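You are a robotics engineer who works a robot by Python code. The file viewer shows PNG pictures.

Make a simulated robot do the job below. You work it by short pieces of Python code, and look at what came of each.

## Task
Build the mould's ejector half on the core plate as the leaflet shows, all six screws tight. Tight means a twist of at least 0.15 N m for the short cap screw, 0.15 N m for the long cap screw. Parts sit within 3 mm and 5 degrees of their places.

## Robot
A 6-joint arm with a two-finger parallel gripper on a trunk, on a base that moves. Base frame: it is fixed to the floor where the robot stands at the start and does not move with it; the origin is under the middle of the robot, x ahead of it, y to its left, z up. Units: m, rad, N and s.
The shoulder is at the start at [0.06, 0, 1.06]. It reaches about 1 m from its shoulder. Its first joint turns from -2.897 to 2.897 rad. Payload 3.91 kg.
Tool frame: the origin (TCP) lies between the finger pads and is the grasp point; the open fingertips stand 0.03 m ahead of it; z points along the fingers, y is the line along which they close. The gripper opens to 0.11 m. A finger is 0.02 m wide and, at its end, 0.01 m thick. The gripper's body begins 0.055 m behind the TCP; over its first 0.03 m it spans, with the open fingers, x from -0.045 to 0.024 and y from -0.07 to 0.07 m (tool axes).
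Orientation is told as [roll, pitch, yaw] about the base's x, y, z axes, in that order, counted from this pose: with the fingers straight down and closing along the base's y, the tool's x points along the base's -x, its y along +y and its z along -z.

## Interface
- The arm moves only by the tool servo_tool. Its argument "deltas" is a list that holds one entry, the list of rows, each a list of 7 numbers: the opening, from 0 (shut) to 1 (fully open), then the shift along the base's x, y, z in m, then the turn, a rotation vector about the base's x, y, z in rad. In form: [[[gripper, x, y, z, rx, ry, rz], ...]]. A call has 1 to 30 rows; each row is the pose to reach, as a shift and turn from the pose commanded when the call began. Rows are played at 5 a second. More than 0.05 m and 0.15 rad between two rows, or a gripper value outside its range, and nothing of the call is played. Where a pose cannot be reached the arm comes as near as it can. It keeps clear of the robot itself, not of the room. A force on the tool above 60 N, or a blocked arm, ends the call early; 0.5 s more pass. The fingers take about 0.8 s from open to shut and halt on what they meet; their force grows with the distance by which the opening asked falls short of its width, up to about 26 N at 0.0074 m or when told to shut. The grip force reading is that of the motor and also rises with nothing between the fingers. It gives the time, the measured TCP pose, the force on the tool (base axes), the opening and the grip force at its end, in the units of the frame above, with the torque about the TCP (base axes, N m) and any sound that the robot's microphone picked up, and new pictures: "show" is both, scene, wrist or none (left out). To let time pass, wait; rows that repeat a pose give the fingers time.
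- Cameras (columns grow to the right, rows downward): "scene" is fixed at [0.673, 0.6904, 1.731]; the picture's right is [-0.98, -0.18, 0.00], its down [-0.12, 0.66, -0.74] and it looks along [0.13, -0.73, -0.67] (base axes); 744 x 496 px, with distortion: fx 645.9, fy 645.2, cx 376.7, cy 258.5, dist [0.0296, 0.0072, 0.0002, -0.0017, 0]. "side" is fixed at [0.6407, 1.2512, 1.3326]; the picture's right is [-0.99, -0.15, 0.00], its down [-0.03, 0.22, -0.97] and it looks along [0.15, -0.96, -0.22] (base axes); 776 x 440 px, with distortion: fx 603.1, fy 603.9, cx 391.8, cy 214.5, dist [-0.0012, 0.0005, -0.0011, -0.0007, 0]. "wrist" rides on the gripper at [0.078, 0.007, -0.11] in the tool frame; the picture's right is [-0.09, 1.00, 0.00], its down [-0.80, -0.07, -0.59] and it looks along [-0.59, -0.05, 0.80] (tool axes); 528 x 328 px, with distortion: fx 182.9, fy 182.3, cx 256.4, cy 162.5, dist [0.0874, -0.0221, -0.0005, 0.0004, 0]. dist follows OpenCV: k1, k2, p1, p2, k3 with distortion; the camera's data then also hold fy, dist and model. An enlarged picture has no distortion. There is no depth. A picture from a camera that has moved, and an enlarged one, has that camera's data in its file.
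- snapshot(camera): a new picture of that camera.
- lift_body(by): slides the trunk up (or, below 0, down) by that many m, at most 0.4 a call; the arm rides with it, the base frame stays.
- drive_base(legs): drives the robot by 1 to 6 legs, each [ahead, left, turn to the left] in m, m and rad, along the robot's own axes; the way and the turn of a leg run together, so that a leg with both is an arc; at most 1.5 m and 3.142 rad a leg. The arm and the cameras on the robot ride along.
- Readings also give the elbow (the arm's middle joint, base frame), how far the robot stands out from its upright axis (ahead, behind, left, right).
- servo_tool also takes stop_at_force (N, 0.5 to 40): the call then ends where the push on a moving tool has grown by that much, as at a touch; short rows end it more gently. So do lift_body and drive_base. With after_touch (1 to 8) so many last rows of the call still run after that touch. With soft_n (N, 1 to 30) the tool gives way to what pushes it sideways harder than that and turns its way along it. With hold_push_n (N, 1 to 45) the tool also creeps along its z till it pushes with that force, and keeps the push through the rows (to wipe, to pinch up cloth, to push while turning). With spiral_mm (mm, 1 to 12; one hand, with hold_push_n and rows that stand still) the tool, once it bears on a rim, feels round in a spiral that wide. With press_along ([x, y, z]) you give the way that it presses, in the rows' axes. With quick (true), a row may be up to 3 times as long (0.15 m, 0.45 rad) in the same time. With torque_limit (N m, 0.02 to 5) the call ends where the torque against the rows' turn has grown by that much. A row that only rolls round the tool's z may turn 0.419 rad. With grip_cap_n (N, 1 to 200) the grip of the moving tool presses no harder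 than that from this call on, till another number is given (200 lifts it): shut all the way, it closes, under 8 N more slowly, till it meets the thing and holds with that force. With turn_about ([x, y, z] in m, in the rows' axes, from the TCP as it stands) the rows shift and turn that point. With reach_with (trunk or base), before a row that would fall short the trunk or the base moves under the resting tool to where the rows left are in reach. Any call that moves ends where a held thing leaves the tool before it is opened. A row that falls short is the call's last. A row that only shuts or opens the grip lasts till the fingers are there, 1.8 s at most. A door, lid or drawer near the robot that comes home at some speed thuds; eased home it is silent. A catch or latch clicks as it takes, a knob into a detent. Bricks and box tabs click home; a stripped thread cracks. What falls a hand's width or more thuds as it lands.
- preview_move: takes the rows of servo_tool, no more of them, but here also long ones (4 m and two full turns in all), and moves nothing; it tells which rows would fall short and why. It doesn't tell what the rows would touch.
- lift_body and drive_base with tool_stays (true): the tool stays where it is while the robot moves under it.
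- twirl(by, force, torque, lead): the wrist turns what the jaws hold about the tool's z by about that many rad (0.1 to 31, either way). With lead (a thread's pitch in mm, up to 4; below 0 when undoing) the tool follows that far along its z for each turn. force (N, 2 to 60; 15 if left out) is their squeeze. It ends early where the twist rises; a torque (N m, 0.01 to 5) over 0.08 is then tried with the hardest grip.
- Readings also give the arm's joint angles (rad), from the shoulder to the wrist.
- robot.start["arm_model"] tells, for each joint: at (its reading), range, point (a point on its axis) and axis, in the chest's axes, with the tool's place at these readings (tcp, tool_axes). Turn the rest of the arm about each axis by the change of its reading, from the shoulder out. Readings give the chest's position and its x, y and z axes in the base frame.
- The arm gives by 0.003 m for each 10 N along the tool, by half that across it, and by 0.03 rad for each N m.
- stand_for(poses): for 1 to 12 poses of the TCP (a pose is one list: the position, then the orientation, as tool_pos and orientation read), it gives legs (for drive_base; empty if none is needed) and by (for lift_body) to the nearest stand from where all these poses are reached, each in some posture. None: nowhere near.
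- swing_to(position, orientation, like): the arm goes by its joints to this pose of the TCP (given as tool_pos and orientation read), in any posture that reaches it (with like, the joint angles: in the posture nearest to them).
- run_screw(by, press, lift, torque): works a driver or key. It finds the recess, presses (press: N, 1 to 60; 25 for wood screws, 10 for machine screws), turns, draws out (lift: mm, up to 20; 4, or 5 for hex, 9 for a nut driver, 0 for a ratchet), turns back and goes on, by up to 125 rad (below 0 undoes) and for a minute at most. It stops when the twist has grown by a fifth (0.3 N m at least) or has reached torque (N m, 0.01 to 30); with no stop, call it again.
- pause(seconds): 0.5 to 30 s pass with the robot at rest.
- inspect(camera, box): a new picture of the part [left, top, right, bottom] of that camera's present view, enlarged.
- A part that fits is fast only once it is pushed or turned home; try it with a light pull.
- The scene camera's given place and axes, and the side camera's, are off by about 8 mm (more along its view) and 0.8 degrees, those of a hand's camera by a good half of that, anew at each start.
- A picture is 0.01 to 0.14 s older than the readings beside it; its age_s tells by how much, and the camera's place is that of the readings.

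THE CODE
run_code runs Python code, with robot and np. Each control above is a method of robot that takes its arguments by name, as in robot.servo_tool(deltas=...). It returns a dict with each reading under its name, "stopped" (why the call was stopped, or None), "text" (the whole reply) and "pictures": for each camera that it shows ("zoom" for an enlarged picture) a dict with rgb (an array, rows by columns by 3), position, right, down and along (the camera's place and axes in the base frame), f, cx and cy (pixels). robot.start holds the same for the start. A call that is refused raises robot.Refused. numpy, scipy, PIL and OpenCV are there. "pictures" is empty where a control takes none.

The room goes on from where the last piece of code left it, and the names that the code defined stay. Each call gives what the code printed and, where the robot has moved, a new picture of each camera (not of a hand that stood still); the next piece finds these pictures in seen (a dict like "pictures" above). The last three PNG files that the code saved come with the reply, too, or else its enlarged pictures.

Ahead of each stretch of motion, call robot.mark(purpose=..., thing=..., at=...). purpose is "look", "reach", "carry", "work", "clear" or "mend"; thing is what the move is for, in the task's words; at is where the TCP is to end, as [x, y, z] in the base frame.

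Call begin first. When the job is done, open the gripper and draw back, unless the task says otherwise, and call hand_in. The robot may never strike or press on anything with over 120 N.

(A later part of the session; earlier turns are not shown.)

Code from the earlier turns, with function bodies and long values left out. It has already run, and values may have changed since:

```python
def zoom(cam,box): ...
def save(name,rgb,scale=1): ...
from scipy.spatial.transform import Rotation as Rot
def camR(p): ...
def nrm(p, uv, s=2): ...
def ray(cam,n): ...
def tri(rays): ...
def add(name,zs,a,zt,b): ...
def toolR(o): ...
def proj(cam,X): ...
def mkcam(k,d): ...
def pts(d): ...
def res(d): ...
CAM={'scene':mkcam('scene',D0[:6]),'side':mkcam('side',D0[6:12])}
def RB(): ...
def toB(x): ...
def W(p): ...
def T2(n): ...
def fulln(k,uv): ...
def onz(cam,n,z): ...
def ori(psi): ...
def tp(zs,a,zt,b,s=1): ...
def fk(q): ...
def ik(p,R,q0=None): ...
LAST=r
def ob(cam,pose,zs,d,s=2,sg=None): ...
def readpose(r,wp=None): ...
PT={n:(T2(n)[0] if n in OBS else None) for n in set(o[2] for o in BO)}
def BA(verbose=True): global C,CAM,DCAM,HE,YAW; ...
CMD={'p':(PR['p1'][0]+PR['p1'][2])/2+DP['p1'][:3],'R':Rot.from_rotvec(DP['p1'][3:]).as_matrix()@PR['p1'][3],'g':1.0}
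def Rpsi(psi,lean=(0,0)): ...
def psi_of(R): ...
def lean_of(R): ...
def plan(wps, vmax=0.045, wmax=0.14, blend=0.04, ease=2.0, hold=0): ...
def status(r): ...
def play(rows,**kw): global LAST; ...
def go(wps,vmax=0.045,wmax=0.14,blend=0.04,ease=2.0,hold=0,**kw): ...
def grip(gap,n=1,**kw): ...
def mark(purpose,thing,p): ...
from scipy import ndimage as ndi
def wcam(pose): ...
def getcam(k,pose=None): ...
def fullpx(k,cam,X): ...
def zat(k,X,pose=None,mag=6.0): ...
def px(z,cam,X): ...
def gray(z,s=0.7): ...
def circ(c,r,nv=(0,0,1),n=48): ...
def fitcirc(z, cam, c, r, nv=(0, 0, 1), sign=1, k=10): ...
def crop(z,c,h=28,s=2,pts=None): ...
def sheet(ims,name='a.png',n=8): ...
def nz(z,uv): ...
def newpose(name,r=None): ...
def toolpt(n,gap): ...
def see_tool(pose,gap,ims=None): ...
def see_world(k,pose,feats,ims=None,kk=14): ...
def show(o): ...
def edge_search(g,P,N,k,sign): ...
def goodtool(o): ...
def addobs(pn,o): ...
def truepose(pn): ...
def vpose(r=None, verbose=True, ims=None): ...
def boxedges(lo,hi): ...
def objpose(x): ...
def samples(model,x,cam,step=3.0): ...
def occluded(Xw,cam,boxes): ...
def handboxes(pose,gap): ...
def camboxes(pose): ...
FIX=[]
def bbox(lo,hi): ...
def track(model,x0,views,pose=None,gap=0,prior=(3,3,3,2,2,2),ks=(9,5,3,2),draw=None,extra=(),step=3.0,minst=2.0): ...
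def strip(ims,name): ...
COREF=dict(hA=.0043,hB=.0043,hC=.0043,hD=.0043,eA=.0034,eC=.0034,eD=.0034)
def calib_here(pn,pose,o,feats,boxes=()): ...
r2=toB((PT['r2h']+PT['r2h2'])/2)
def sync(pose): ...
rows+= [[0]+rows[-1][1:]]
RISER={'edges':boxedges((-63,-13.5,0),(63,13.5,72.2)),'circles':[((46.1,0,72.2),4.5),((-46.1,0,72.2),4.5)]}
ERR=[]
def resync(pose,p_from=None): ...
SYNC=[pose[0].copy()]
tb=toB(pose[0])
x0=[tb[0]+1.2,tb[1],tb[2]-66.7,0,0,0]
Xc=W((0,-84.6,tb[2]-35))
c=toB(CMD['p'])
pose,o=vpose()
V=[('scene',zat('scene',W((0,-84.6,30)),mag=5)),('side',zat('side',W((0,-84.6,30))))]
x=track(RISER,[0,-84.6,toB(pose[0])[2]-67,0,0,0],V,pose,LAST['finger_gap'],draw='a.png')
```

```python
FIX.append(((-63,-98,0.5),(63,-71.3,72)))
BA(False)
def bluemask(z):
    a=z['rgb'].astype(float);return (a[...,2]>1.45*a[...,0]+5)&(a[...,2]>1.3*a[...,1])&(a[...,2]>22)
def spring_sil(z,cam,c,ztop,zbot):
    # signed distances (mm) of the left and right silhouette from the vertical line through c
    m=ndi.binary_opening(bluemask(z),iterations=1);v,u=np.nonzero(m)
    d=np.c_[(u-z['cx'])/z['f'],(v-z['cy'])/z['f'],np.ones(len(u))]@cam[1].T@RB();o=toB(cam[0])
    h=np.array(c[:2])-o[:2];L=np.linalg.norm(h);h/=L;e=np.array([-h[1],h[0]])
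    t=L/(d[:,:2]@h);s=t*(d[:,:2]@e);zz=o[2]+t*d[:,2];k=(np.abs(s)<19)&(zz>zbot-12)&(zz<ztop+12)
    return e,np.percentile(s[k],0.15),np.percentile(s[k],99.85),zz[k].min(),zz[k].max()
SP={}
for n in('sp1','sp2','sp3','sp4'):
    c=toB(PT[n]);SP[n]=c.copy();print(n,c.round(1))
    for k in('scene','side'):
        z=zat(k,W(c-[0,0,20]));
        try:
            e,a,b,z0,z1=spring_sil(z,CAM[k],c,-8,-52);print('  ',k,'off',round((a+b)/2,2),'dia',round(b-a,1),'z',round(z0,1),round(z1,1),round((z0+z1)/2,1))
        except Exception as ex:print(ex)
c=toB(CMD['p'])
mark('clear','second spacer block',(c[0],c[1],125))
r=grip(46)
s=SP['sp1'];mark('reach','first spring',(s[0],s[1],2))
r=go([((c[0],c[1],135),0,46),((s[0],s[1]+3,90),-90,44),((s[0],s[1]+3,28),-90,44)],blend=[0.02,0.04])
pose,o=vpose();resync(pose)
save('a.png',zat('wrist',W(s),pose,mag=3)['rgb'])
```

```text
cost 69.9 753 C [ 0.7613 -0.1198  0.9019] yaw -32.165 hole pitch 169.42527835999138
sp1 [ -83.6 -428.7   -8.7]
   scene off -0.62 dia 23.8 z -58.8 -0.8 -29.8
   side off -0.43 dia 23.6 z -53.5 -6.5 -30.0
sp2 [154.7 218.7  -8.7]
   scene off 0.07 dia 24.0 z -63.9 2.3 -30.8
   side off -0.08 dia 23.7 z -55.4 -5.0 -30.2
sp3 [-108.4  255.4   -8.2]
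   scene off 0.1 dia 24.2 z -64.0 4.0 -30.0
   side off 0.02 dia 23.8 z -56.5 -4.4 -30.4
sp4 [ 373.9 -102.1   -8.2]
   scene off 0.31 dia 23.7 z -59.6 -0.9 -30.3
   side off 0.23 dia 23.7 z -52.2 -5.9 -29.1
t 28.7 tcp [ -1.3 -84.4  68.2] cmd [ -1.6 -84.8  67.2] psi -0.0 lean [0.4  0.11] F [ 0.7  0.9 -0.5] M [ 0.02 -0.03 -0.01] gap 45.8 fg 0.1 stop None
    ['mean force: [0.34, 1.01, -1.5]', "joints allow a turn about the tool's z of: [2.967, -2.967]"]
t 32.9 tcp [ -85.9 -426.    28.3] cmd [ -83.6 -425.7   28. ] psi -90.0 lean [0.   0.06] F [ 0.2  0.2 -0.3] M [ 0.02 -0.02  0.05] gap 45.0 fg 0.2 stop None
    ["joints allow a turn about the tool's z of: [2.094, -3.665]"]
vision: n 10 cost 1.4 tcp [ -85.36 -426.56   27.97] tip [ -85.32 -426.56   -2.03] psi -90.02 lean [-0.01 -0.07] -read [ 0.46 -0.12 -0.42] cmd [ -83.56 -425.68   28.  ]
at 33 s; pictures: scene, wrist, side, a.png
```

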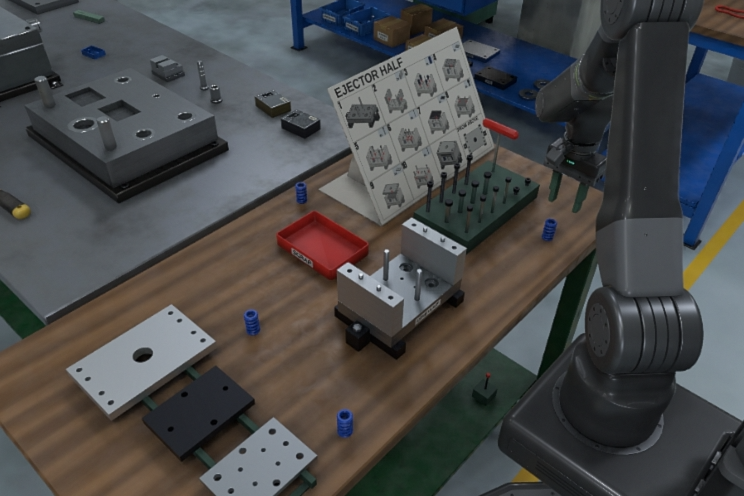

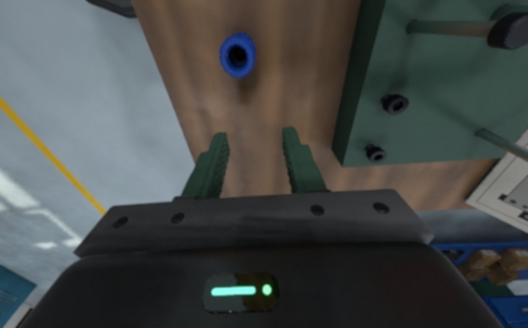

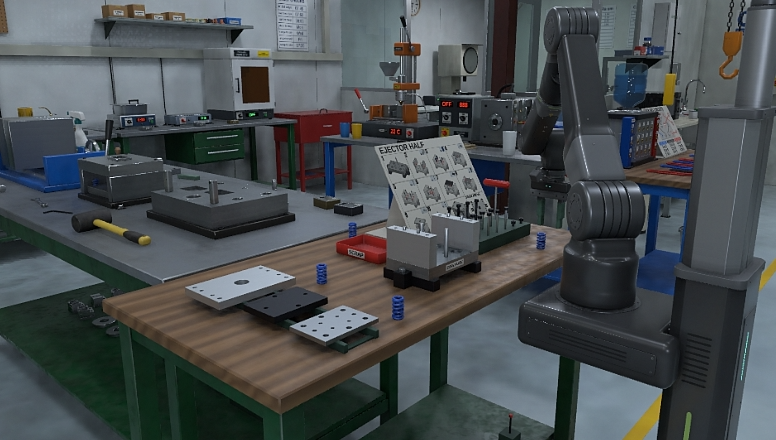

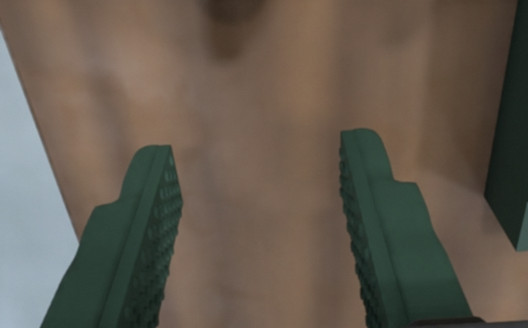

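```python
def find_spring(c,views,ztop=-8.5,zbot=-51.7,verbose=True):
    c=np.array(c,float)
    for it in range(2):
        A=[];b=[];info=[]
        for k,z,cam in views:
            e,a0,a1,z0,z1=spring_sil(z,cam,c,ztop,zbot);A.append(e);b.append((a0+a1)/2);info.append((k,round(a1-a0,1)))
            if k=='scene':
                o=toB(cam[0]);h=c[:2]-o[:2];L=np.linalg.norm(h);sl=(o[2]-(ztop+zbot)/2)/L
                A.append(h/L*0.5);b.append(((z0+z1)/2-(ztop+zbot)/2)/sl*0.5)
        c[:2]+=np.linalg.lstsq(np.array(A),np.array(b),rcond=None)[0]
    if verbose:print('spring',c.round(2),info,np.round(b,2))
    return c
g=toB(onz(CAM['scene'],fulln('scene',(550,223)),W((0,0,-8.5))[2]));print(g)
V=[(k,zat(k,W(g-[0,0,20])),CAM[k]) for k in('scene','side')]
s=find_spring(g,V)
zw=zat('wrist',W(s),pose,mag=4)
f=fitcirc(zw,wcam(pose),W((s[0],s[1],-9.5)),0.0062,k=12);print(f)
print('wrist says',toB(onz(wcam(pose),nz(zw,f[0]),W((0,0,-9.5))[2])))
strip([V[0][1]['rgb'],zw['rgb']],'a.png')
a=robot.snapshot(camera='scene')['pictures']['scene']['rgb'].astype(float);b=robot.start['pictures']['scene']['rgb'].astype(float)
save('b.png',np.clip(np.abs(a-b)*3,0,255))
```

```text
[ -92.6245 -361.2231   -8.5   ]
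spring [ -92.1 -367.1   -8.5] [('scene', np.float64(23.8)), ('side', np.float64(23.8))] [-0.07  0.08  0.06]
(array([263.4976, 154.5359]), np.float64(0.006384945304627549), 0.2436894790788537, 7.7405716277343295, array([ 1.0778, -1.7793]))
wrist says [ -91.8726 -366.8541   -9.5   ]
at 33 s; pictures: a.png, b.png
```

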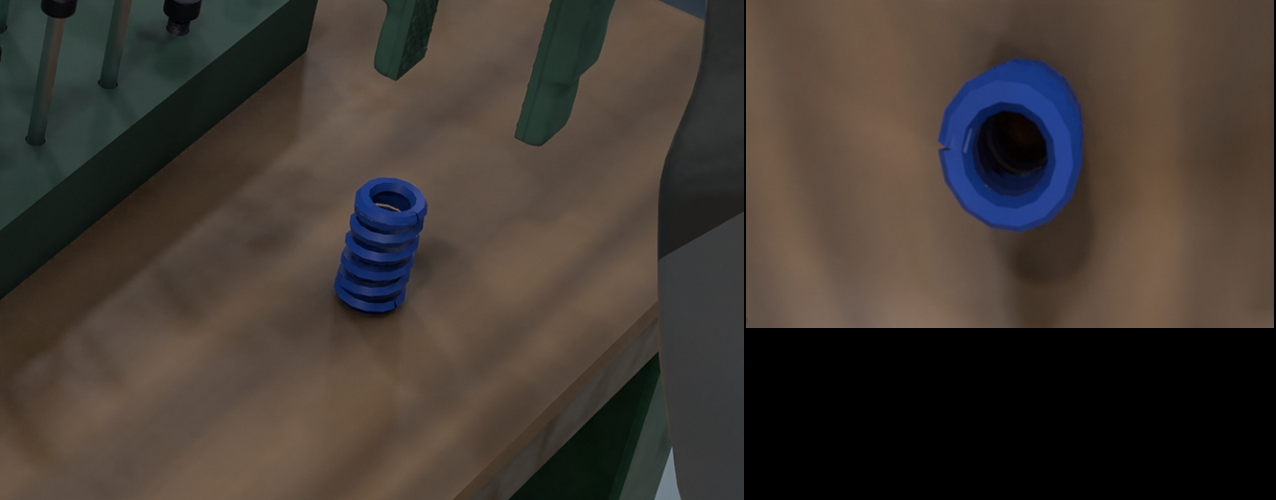

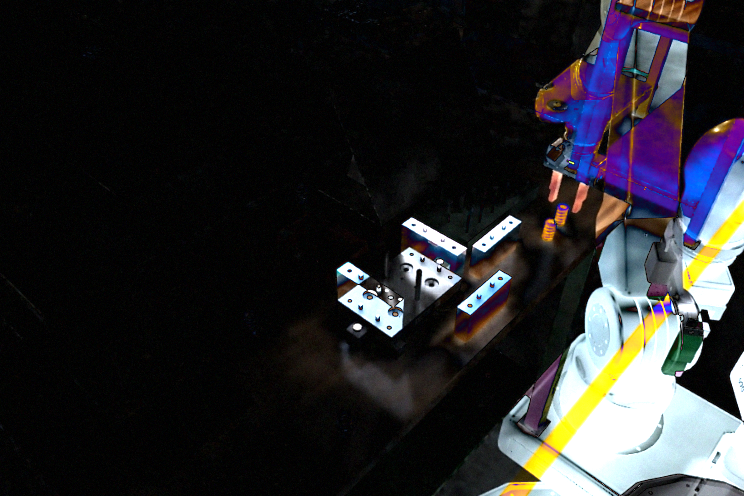

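```python
s=np.array([-92.0,-367.0,-8.5]);mark('reach','first spring',(s[0],s[1],2))
r=go([((s[0],s[1]-0.6,28),-90,45),((s[0],s[1]-0.6,2),-90,40)],blend=0.015,vmax=0.035)
pose,o=vpose();resync(pose)
zw=zat('wrist',W(s),pose,mag=4)
def wrist_spring(pose,zt,c,k=14):
    zw=zat('wrist',W((c[0],c[1],zt)),pose,mag=4);f=fitcirc(zw,wcam(pose),W((c[0],c[1],zt-1)),0.0064,k=k)
    q=toB(onz(wcam(pose),nz(zw,f[0]),W((0,0,zt-1))[2]));print('wrist: spring at',q.round(2),'r',round(f[1]*1e3,2),'rms',round(f[2],2),'st',round(f[3],1));return q,zw
q,zw=wrist_spring(pose,-8.5,s)
strip([zat('scene',W(s))['rgb'],zw['rgb']],'a.png')
```

```text
t 34.5 tcp [ -90.5 -366.3    3.2] cmd [ -92.  -367.6    2. ] psi -90.0 lean [-0.11  0.06] F [0.3 0.1 0.8] M [-0.02  0.03 -0.05] gap 40.0 fg 0.0 stop None
    ["joints allow a turn about the tool's z of: [2.094, -3.84]"]
vision: n 8 cost 0.3 tcp [ -90.44 -367.23    2.82] tip [ -90.43 -367.36  -27.18] psi -90.04 lean [-0.23 -0.02] -read [-0.25 -0.37 -0.03] cmd [ -92.  -367.6    2. ]
wrist: spring at [ -91.98 -366.3    -9.5 ] r 6.41 rms 0.31 st 8.1
at 35 s; pictures: scene, wrist, side, a.png
```

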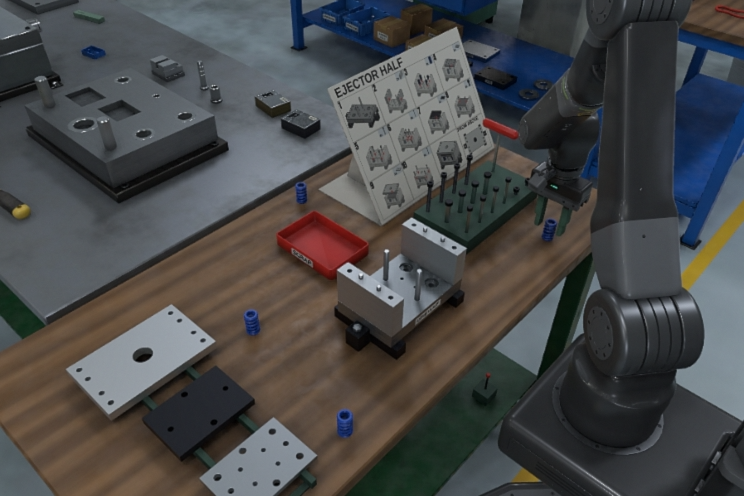

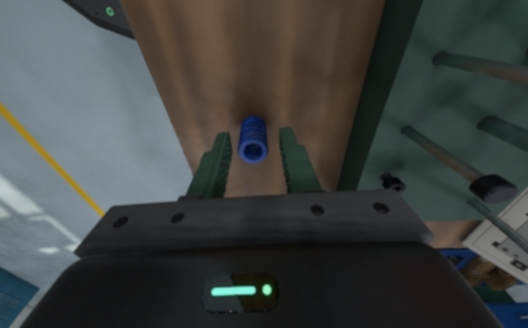

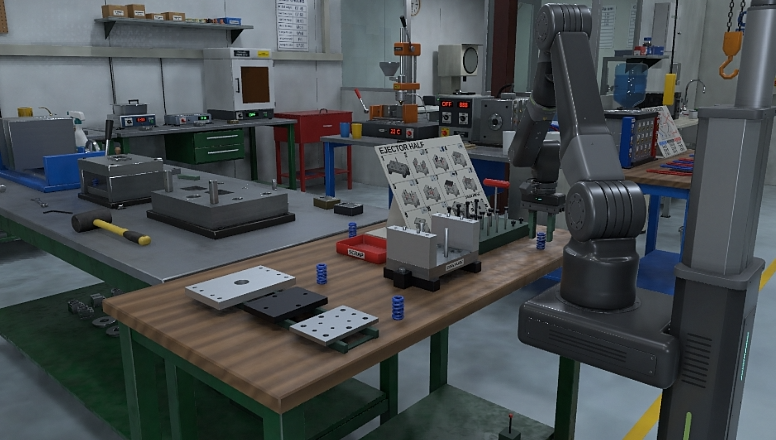

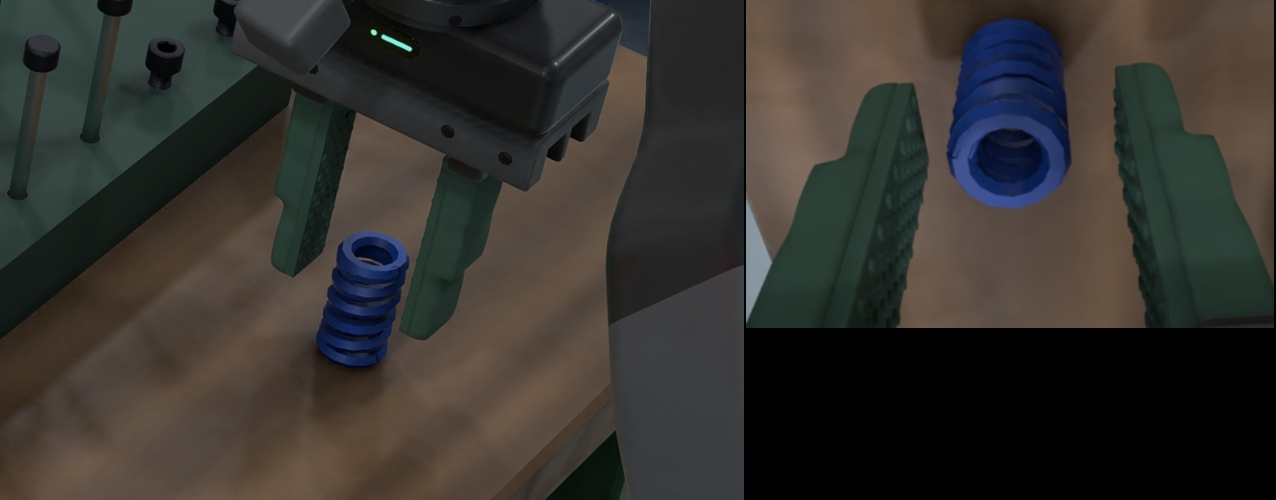

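```python
def plan(wps,vmax=0.045,wmax=0.14,blend=0.04,ease=2.0,hold=0):
    K=[np.r_[CMD['p'],0,0,0,CMD['g']]]
    for p,o,g in wps:
        k=K[-1].copy();k[:3]=W(p)
        if o is not None:
            R=Rpsi(o) if np.isscalar(o) else o
            k[3:6]=Rot.from_matrix(R@CMD['R'].T).as_rotvec()
        if g is not None:k[6]=g/110
        K.append(k)
    D=[K[0]];slow=[]
    for i in range(1,len(K)-1):
        a,b,c=K[i-1],K[i],K[i+1];la=np.linalg.norm((b-a)[:3])+1e-9;lc=np.linalg.norm((c-b)[:3])+1e-9
        bl=blend[i-1] if isinstance(blend,(list,tuple)) else blend
        A=b+(a-b)*min(bl/la,0.5 if i>1 else 0.9);B=b+(c-b)*min(bl/lc,0.5 if i<len(K)-2 else 0.9)
        ang=np.arccos(np.clip((b-a)[:3]@(c-b)[:3]/la/lc,-1,1))
        for j,t in enumerate(np.linspace(0,1,12)):D.append((1-t)**2*A+2*t*(1-t)*b+t*t*B);slow.append(0 if j==0 else ang/11/0.65)
    D.append(K[-1]);slow.append(0);D=np.array(D);d=np.diff(D,axis=0)
    s=np.r_[0,np.cumsum(np.maximum.reduce([np.linalg.norm(d[:,:3],axis=1)/vmax,np.linalg.norm(d[:,3:6],axis=1)/wmax,np.array(slow)])+1e-9)]
    L=s[-1];ta=min(ease,np.sqrt(L*ease)) if ease>0 else 0;T=L+ta if L>=ease else 2*ta
    n=max(1,int(np.ceil(T)));t=np.linspace(0,T,n+1)[1:];v=L/(T-ta)
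    u=np.where(t<ta,v*t*t/(2*ta+1e-12),np.where(t>T-ta,L-v*(T-t)**2/(2*ta+1e-12),v*(t-ta/2)))
    Q=np.array([np.interp(u,s,D[:,j]) for j in range(7)]).T
    rows=[[float(np.clip(q[6],0,1))]+[float(x) for x in q[:3]-CMD['p']]+[float(x) for x in q[3:6]] for q in Q]
    return rows+[rows[-1]]*hold
def close_at(p,pre,**kw):
    rows=plan([(p,None,pre)],ease=0);rows+=[[0]+rows[-1][1:]];return play(rows,**kw)
print([toB(PT[n]).round(1) for n in('pA','pB','pC','pD','eA','eC','eD','gF','gN')])
r=close_at((-91.6,-367.0,2.8),35)
pose,o=vpose();resync(pose)
q,zw=wrist_spring(pose,-8.5,toB(pose[0]))
HOLD=toB(pose[0])[2]+51.7
tg=(-30.1,-50.2);mark('carry','first spring',(tg[0],tg[1],HOLD-6))
c=toB(CMD['p'])
r=go([((c[0],c[1],90),-90,None),((-45,-150,160),-90,None),((tg[0]-1,tg[1]-2.5,160),-90,None),((tg[0]-1,tg[1]-2.5,HOLD+7),-90,None)],blend=[0.04,0.04,0.03])
pose,o=vpose();resync(pose)
tb=toB(pose[0]);q2,zw=wrist_spring(pose,tb[2]-HOLD+43.2,tb)
zs=zat('scene',W((tg[0],tg[1],20)));zd=zat('side',W((tg[0],tg[1],20)))
s2=find_spring(tb,[('scene',zs,CAM['scene']),('side',zd,CAM['side'])],tb[2]-HOLD+43.2,tb[2]-HOLD)
strip([zs['rgb'],zd['rgb'],zw['rgb']],'a.png')
```

```text
[array([ 29.8, -49.7,   0.1]), array([-30.3, -50. ,   0. ]), array([-30.1,  50.1,   0.2]), array([29.9, 50.3,  0. ]), array([ 16. , -21.1,  -0.1]), array([-16.1,  21.1,  -0.1]), array([16. , 21. , -0.1]), array([36.8,  0.2, 68. ]), array([-37. ,   0. ,  67.7])]
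t 35.2 tcp [ -91.6 -366.5    2.7] cmd [ -91.6 -367.     2.8] psi -90.0 lean [-0.11  0.17] F [0.5 0.8 0. ] M [-0.02 -0.    0.  ] gap 23.4 fg 26.0 stop None
    ["joints allow a turn about the tool's z of: [2.094, -3.84]"]
vision: n 8 cost 0.9 tcp [ -91.98 -367.02    3.18] tip [ -91.99 -367.08  -26.82] psi -90.02 lean [-0.1   0.01] -read [-0.1  -0.65  0.21] cmd [ -91.6 -367.     2.8]
wrist: spring at [ -91.93 -366.06   -9.5 ] r 6.42 rms 0.18 st 6.7
t 39.3 tcp [-31.  -52.   61.7] cmd [-31.1 -52.7  61.9] psi -90.0 lean [-0.11  0.17] F [-0.6 -0.2 -1.5] M [-0.01 -0.02 -0.02] gap 23.4 fg 25.8 stop None
    ["joints allow a turn about the tool's z of: [1.222, -4.712]"]
vision: n 9 cost 2.5 tcp [-30.19 -53.34  61.35] tip [-30.22 -53.45  31.35] psi -89.98 lean [-0.21  0.06] -read [ 0.52 -0.47 -0.49] cmd [-31.1  -52.7   61.88]
wrist: spring at [-30.15 -52.37  48.67] r 6.42 rms 0.29 st 7.1
spring [-30.11 -52.92  61.35] [('scene', np.float64(24.2)), ('side', np.float64(24.1))] [-0.04  0.    0.04]
at 39 s; pictures: scene, wrist, side, a.png
```

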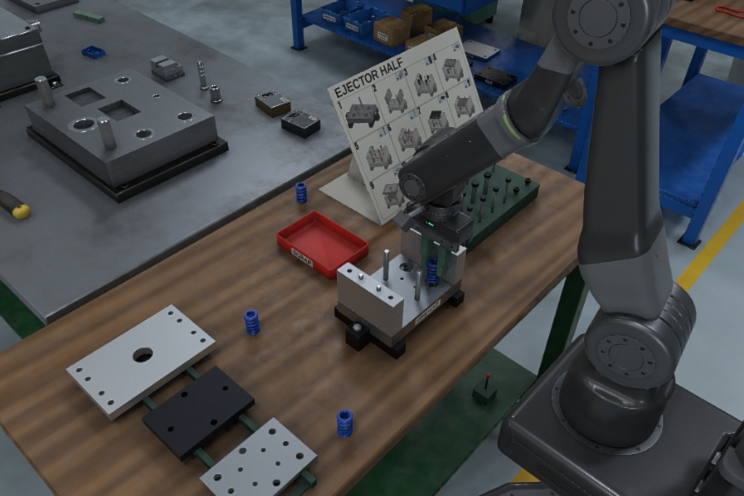

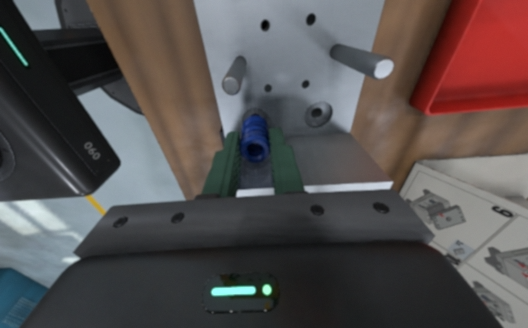

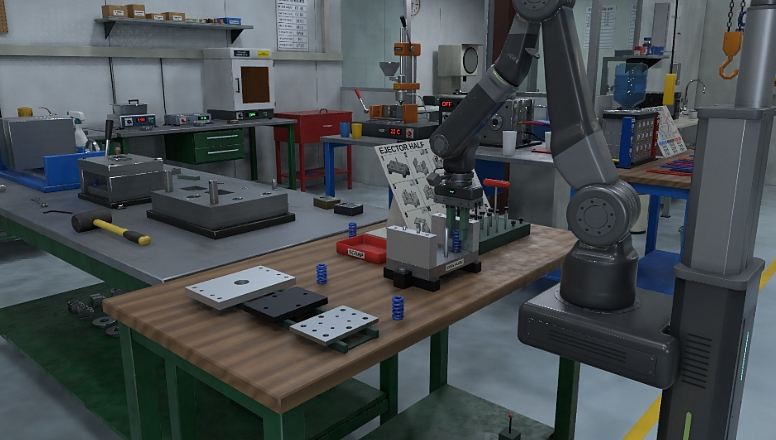

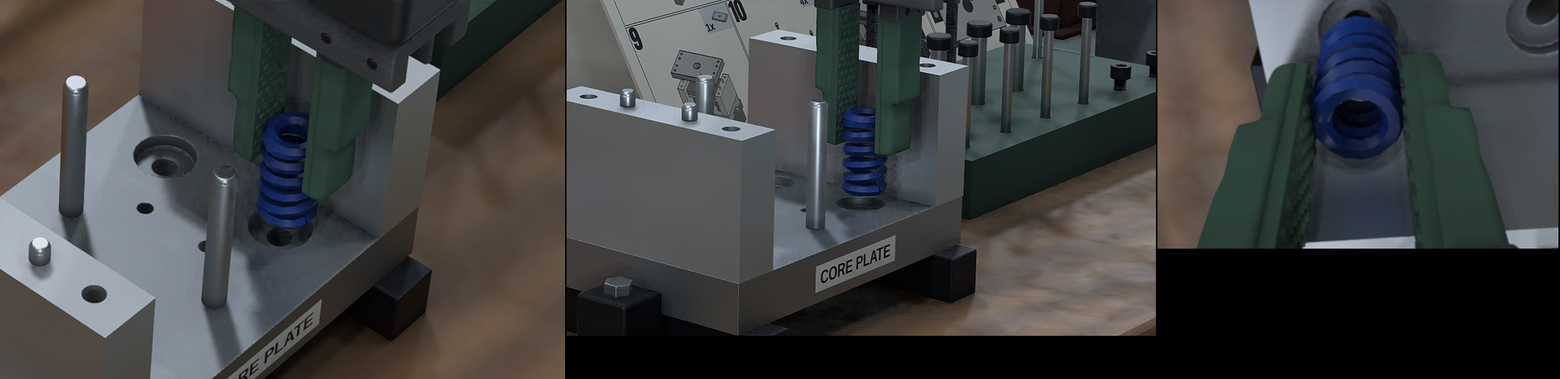

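```python
def lower(d,depth,f=5,first=3.5,v=0.004):
    c=toB(CMD['p'])
    r=go([((c[0]+d[0],c[1]+d[1],c[2]-first),None,None),((c[0]+d[0],c[1]+d[1],c[2]-depth),None,None)],vmax=v,blend=0.001,ease=0,stop_at_force=f)
    pose,o=vpose();resync(pose);return pose
pose=lower((0,2.7),14.5,f=4)
bot=toB(pose[0])[2]-HOLD;print('spring bottom',bot)
if bot<-3.5:
    c=toB(CMD['p']);mark('clear','first spring',(c[0],c[1],125))
    r=grip(33)
    s=SP['sp4'];mark('reach','second spring',(s[0],s[1],2))
    r=go([((c[0],c[1],135),-90,33),((345,-72,110),-90,44),((s[0],s[1]+1,55),-90,44),((s[0],s[1]+1,28),-90,44)],blend=[0.025,0.04,0.02])
    pose,o=vpose();resync(pose)
    V=[(k,zat(k,W(s-[0,0,10])),CAM[k]) for k in('scene','side')]
    s=find_spring(s,V[:1]);q,zw=wrist_spring(pose,-8.5,s)
    zs=zat('scene',W((-30,-50,15)));find_spring((-30,-50,0),[('scene',zs,CAM['scene'])],37.5,-2)
    strip([zs['rgb'],V[0][1]['rgb'],zw['rgb']],'a.png')
```

```text
t 41.1 tcp [-30.8 -50.1  49.2] cmd [-30.8 -50.1  49.2] psi -90.0 lean [0.   0.17] F [ 0.5  0.9 -1.6] M [0.07 0.01 0.02] gap 23.4 fg 26.3 stop stopped in row 5: the force on the tool changed by as much as was asked; the commanded pose now lies on the row's line, as far along as the tool got
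    ["joints allow a turn about the tool's z of: [1.222, -4.712]", "stopped in row 5: the force on the tool changed by as much as was asked; the commanded pose now lies on the row's line, as far along as the tool got"]
vision: n 9 cost 1.5 tcp [-30.75 -51.19  49.45] tip [-30.78 -51.23  19.45] psi -90.0 lean [-0.06  0.07] -read [ 0.09 -0.52 -0.55] cmd [-30.82 -50.1   49.24]
spring bottom -5.431631396568804
t 41.8 tcp [-30.5 -51.3  48.7] cmd [-30.7 -51.2  49.4] psi -90.0 lean [0.   0.17] F [-0.   0.2  0.2] M [-0.   -0.01  0.  ] gap 32.4 fg 0.1 stop None
    ['mean force: [0.16, 0.07, -0.45]', "joints allow a turn about the tool's z of: [1.222, -4.712]"]
t 45.5 tcp [376.2 -99.2  27.4] cmd [ 373.9 -101.1   28. ] psi -90.1 lean [0.06 0.29] F [-0.1 -0.9  0.7] M [ 0.01 -0.02  0.04] gap 43.6 fg 0.1 stop None
    ["joints allow a turn about the tool's z of: [1.396, -4.538]"]
vision: n 9 cost 2.5 tcp [376.04 -99.53  27.49] tip [375.98 -99.57  -2.51] psi -89.98 lean [-0.07  0.12] -read [ 0.46 -0.21  0.1 ] cmd [ 373.87 -101.14   28.  ]
spring [ 373.47 -101.39   -8.2 ] [('scene', np.float64(23.7))] [-0.  0.]
wrist: spring at [ 373.41 -100.58   -9.5 ] r 6.46 rms 0.16 st 8.2
spring [-31.23 -50.34   0.  ] [('scene', np.float64(24.2))] [ 0. -0.]
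at 45 s; pictures: scene, wrist, side, a.png
```

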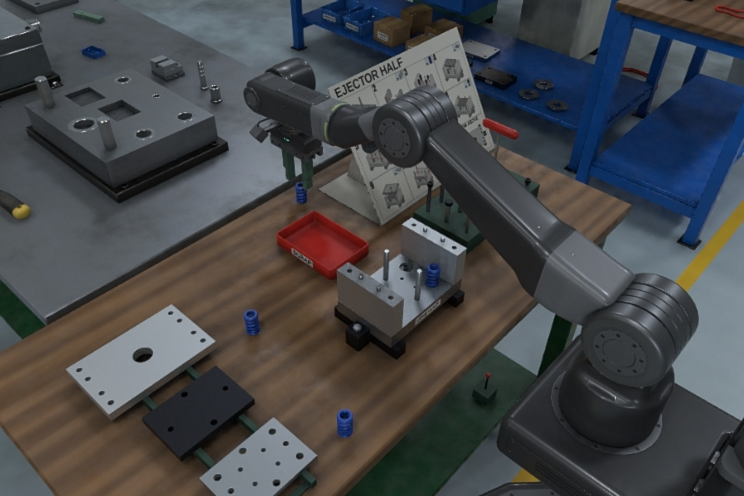

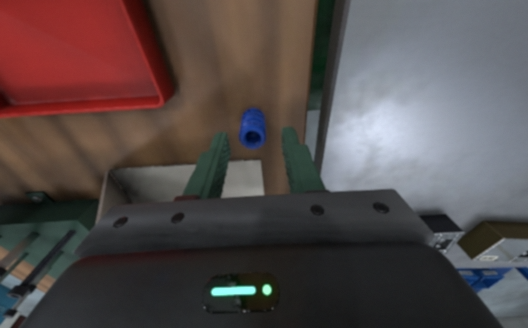

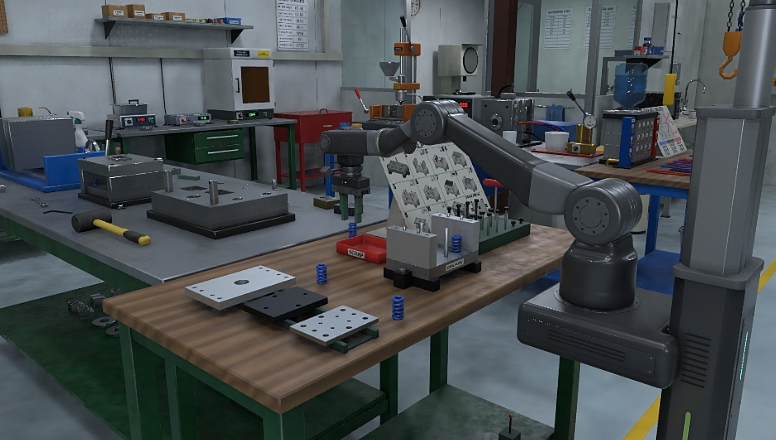

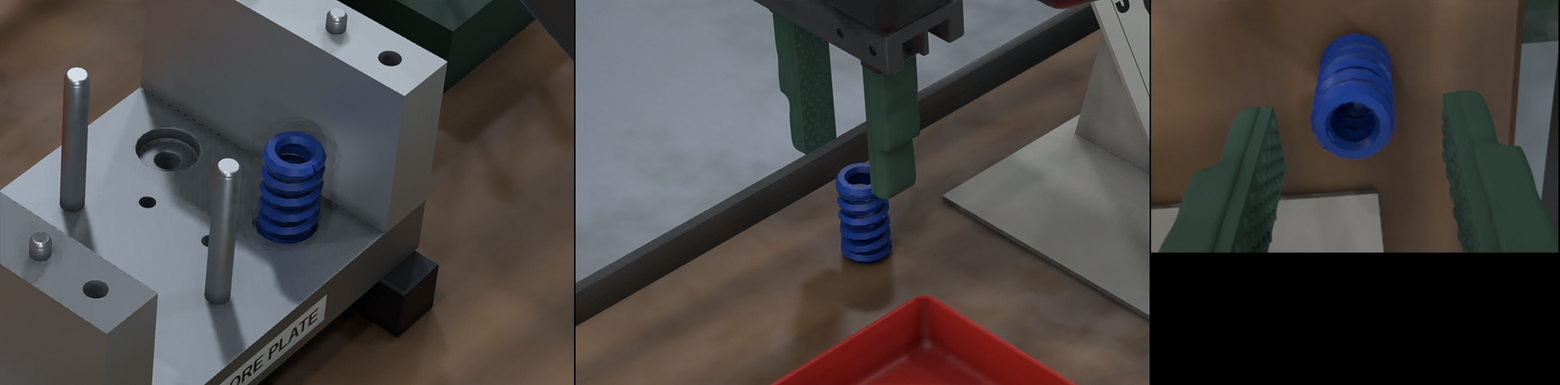

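```python
def grasp(p,pre,first=8,v=0.02,**kw):
    c=toB(CMD['p']);rows=plan([((p[0],p[1],c[2]-first),None,None),(p,None,pre)],vmax=v,blend=0.003,ease=1)
    rows+=[[0]+rows[-1][1:]];r=play(rows,**kw);pose,o=vpose();resync(pose);return pose
def spring_hover(tg):
    pose,o=vpose();resync(pose)
    tb=toB(pose[0]);q2,zw=wrist_spring(pose,tb[2]-HOLD+43.2,tb)
    zs=zat('scene',W((tg[0],tg[1],20)));zd=zat('side',W((tg[0],tg[1],20)))
    strip([zs['rgb'],zd['rgb'],zw['rgb']],'a.png');return pose,q2,zs,zd
pose=grasp((373.6,-101.3,3),36)
HOLD=toB(pose[0])[2]+51.7;q,zw=wrist_spring(pose,-8.5,toB(pose[0]))
tg=(30.0,-50.0);mark('carry','second spring',(tg[0],tg[1],HOLD-6))
c=toB(CMD['p'])
r=go([((c[0],c[1],60),-90,None),((300,-70,120),-90,None),((tg[0]+2,tg[1]+1,150),-90,None),((tg[0]+2,tg[1]+1,HOLD+7),-90,None)],blend=[0.03,0.04,0.03])
pose,q2,zs,zd=spring_hover(tg)
tb=toB(pose[0]);s2=find_spring(tb,[('scene',zs,CAM['scene'])],tb[2]-HOLD+43.2,tb[2]-HOLD)
```

```text
t 47.6 tcp [ 371.5 -103.8    3.4] cmd [ 373.6 -101.3    3. ] psi -90.0 lean [-0.    0.11] F [-0.4  0.9 -0.4] M [ 0.   -0.02  0.02] gap 23.6 fg 26.2 stop None
    ["joints allow a turn about the tool's z of: [1.396, -4.538]"]
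vision: n 10 cost 3.6 tcp [ 372.1  -102.45    3.74] tip [ 372.05 -102.52  -26.26] psi -89.96 lean [-0.13  0.1 ] -read [ 0.9   1.1  -0.04] cmd [ 373.6 -101.3    3. ]
wrist: spring at [ 372.03 -100.95   -9.5 ] r 6.5 rms 0.29 st 7.0
t 51.1 tcp [ 32.1 -48.5  63.4] cmd [ 32.  -49.   62.4] psi -90.0 lean [-0.    0.11] F [0.5 0.9 0. ] M [ 0.01  0.02 -0.01] gap 23.6 fg 25.6 stop None
    ["joints allow a turn about the tool's z of: [1.222, -4.712]"]
vision: n 9 cost 1.6 tcp [ 32.16 -48.12  63.11] tip [ 32.11 -48.13  33.11] psi -89.99 lean [-0.02  0.08] -read [ 0.55  0.44 -0.34] cmd [ 32.   -49.    62.44]
wrist: spring at [ 32.11 -46.58  49.87] r 6.48 rms 0.43 st 6.3
spring [ 33.25 -47.48  63.11] [('scene', np.float64(23.8))] [-0.  0.]
at 51 s; pictures: scene, wrist, side, a.png
```

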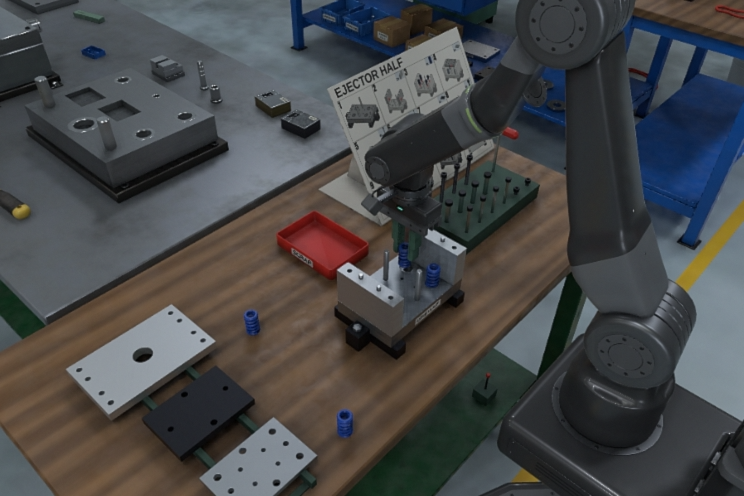

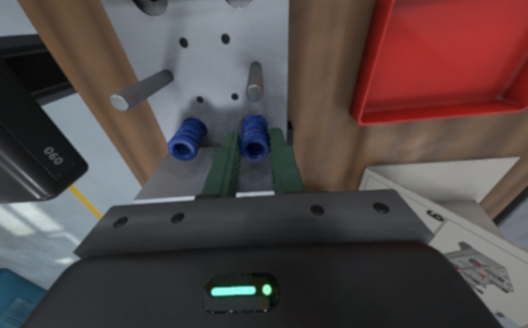

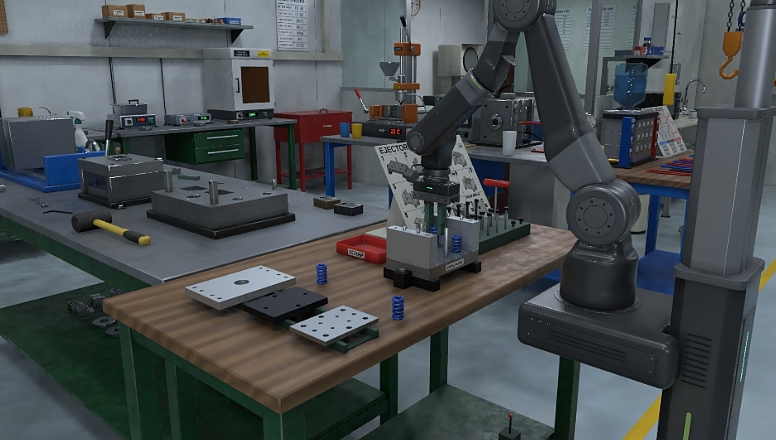

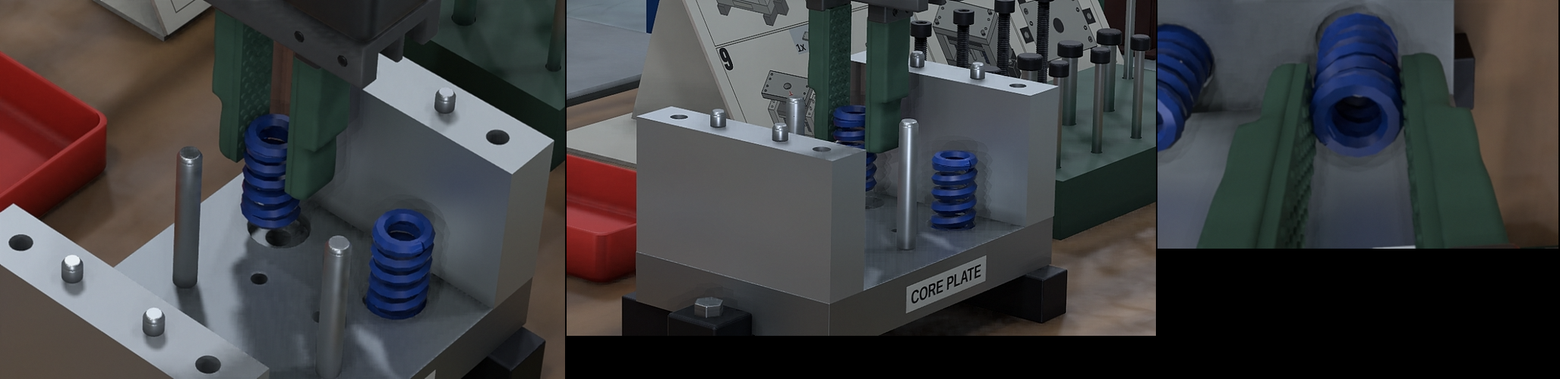

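```python
pose=lower((-1.8,-2.3),15.5,f=4)
bot=toB(pose[0])[2]-HOLD;print('spring bottom',bot)
if bot<-3.5:
    c=toB(CMD['p']);mark('clear','second spring',(c[0],c[1],125))
    r=grip(33)
    s=SP['sp2'];mark('reach','third spring',(s[0],s[1],2))
    r=go([((c[0],c[1],140),-90,33),((85,95,135),-90,44),((s[0],s[1],70),-90,44),((s[0],s[1],28),-90,44)],blend=[0.025,0.04,0.03])
    pose,o=vpose();resync(pose)
    V=[(k,zat(k,W(s-[0,0,10])),CAM[k]) for k in('scene','side')]
    s=find_spring(s,V);q,zw=wrist_spring(pose,-8.5,s)
    zs=zat('scene',W((0,-50,15)));find_spring((30,-50,0),[('scene',zs,CAM['scene'])],37.5,-2)
    strip([zs['rgb'],V[0][1]['rgb'],zw['rgb']],'a.png')
```

```text
t 52.9 tcp [ 28.7 -49.5  47.4] cmd [ 28.7 -49.5  47.4] psi -90.0 lean [ 0. -0.] F [ 1.1 -0.6 -1.2] M [-0.04 -0.08 -0.02] gap 23.6 fg 26.1 stop stopped in row 5: the force on the tool changed by as much as was asked; the commanded pose now lies on the row's line, as far along as the tool got
    ["joints allow a turn about the tool's z of: [1.222, -4.712]", "stopped in row 5: the force on the tool changed by as much as was asked; the commanded pose now lies on the row's line, as far along as the tool got"]
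vision: n 9 cost 1.7 tcp [ 28.98 -50.83  48.38] tip [ 29.   -50.87  18.38] psi -90.0 lean [-0.07 -0.03] -read [ 0.55 -0.46  0.04] cmd [ 28.71 -49.52  47.44]
spring bottom -7.061071846584035
t 53.8 tcp [ 29.4 -49.1  47.6] cmd [ 29.  -50.8  48.4] psi -90.0 lean [-0.06 -0.  ] F [-0.3 -0.1  0.7] M [ 0.01 -0.01 -0.01] gap 32.6 fg 0.1 stop None
    ['mean force: [-0.27, -0.49, -0.39]', "joints allow a turn about the tool's z of: [1.222, -4.712]"]
t 57.7 tcp [155.8 219.2  29.7] cmd [154.7 218.7  28. ] psi -90.0 lean [-0.    0.17] F [-0.5  0.6  0.1] M [ 0.03 -0.01 -0.06] gap 43.7 fg 0.0 stop None
    ["joints allow a turn about the tool's z of: [0.873, -5.061]"]
vision: n 10 cost 1.4 tcp [156.28 218.74  29.67] tip [156.19 218.67  -0.33] psi -90.08 lean [-0.14  0.17] -read [ 0.07  0.77 -0.27] cmd [154.67 218.71  28.  ]
spring [154.08 219.13  -8.68] [('scene', np.float64(24.0)), ('side', np.float64(23.6))] [ 0.02 -0.03 -0.02]
wrist: spring at [154.48 219.43  -9.5 ] r 6.42 rms 0.24 st 9.6
spring [ 29.21 -49.24   0.  ] [('scene', np.float64(23.9))] [0. 0.]
at 58 s; pictures: scene, wrist, side, a.png
```

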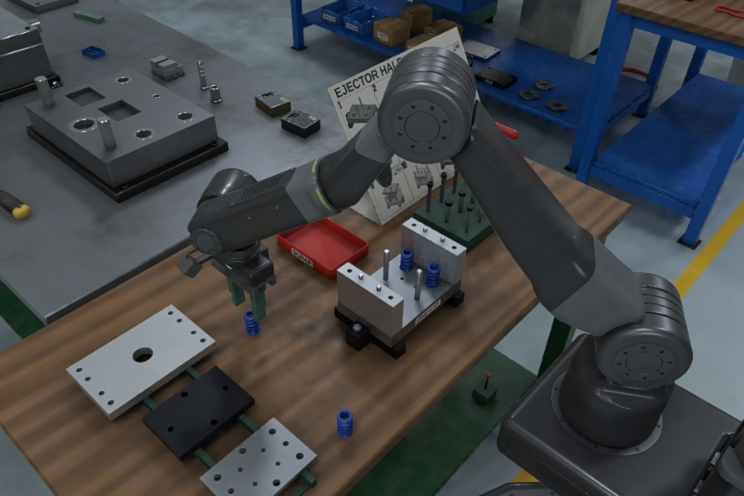

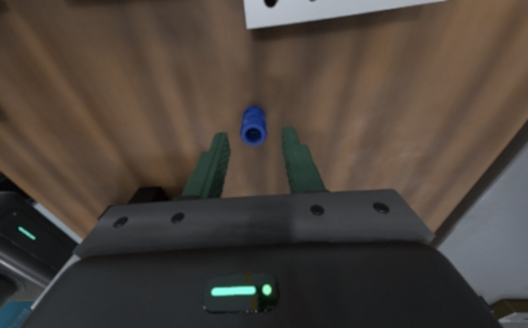

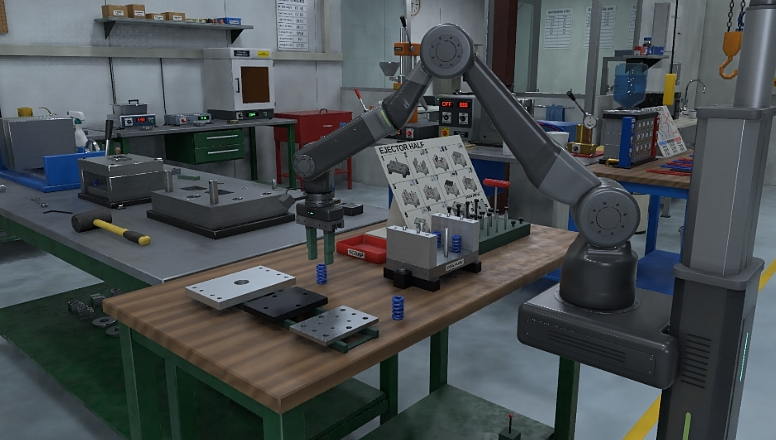

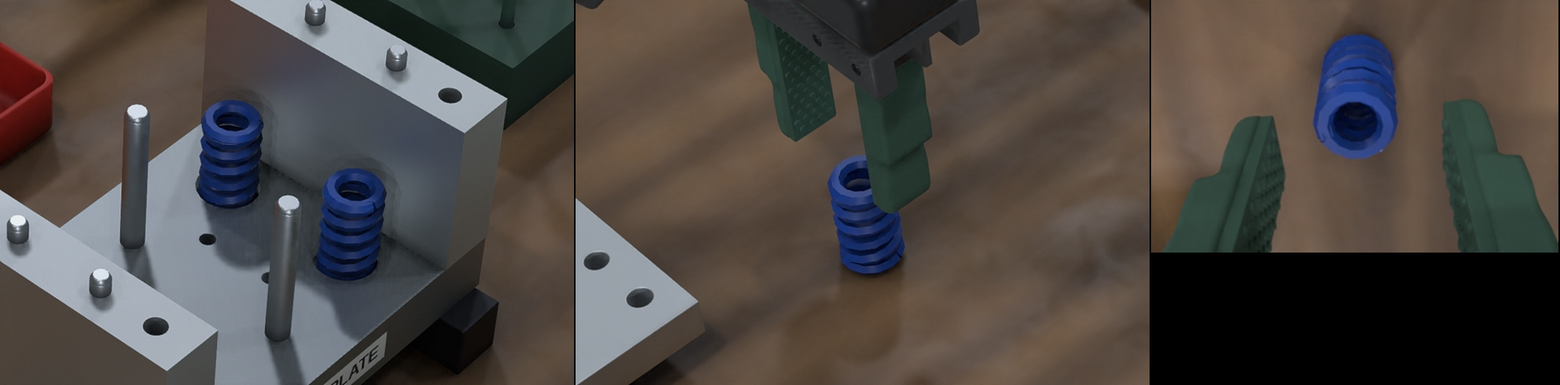

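```python
RAW={'p':np.zeros(3)};FULL=[]
_play=play
def play(rows,**kw):
    r=_play(rows,**kw);RAW['p']=RAW['p']+np.array(rows[-1][1:4])
    FULL.append(dict(raw=RAW['p'].copy(),stopped=r['stopped'],q=r['joint angles'],cp=r['chest position'],ca=r['chest axes'],tp=r['tool_pos'],vis=None));return r
_resync=resync
def resync(pose):
    _resync(pose)
    if FULL:FULL[-1]['vis']=pose[0].copy()
pose=grasp((154.8,219.0,3.5),36)
HOLD=toB(pose[0])[2]+51.7;q,zw=wrist_spring(pose,-8.5,toB(pose[0]))
tg=(30.0,50.1);mark('carry','third spring',(tg[0],tg[1],HOLD-6))
c=toB(CMD['p'])
r=go([((c[0],c[1],80),-90,None),((85,135,158),-90,None),((tg[0]+.5,tg[1],158),-90,None),((tg[0]+.5,tg[1],HOLD+7),-90,None)],blend=[0.04,0.04,0.03])
pose,q2,zs,zd=spring_hover(tg)
```

```text
t 59.0 tcp [152.9 220.    2. ] cmd [154.8 219.    3.5] psi -90.0 lean [-0.11  0.29] F [0.5 0.8 0.7] M [ 0.02 -0.02 -0.01] gap 23.6 fg 26.2 stop None
    ["joints allow a turn about the tool's z of: [0.873, -5.061]"]
vision: n 10 cost 2.3 tcp [153.85 219.6    3.39] tip [153.72 219.49 -26.61] psi -90.03 lean [-0.21  0.25] -read [0.96 0.31 0.63] cmd [154.8 219.    3.5]
wrist: spring at [153.81 219.29  -9.5 ] r 6.35 rms 0.28 st 7.4
t 61.9 tcp [31.6 51.8 61.3] cmd [30.5 50.1 62.1] psi -90.0 lean [0.06 0.06] F [-0.2  1.1 -0.7] M [ 0.01 -0.   -0.02] gap 23.6 fg 25.5 stop None
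    ["joints allow a turn about the tool's z of: [1.047, -4.887]"]
vision: n 9 cost 1.5 tcp [31.82 50.98 60.89] tip [31.79 50.93 30.89] psi -90.0 lean [-0.08  0.05] -read [ 0.31 -0.19 -0.76] cmd [30.5  50.1  62.09]
wrist: spring at [31.92 48.77 48.  ] r 7.48 rms 0.82 st 13.6
at 62 s; pictures: scene, wrist, side, a.png
```

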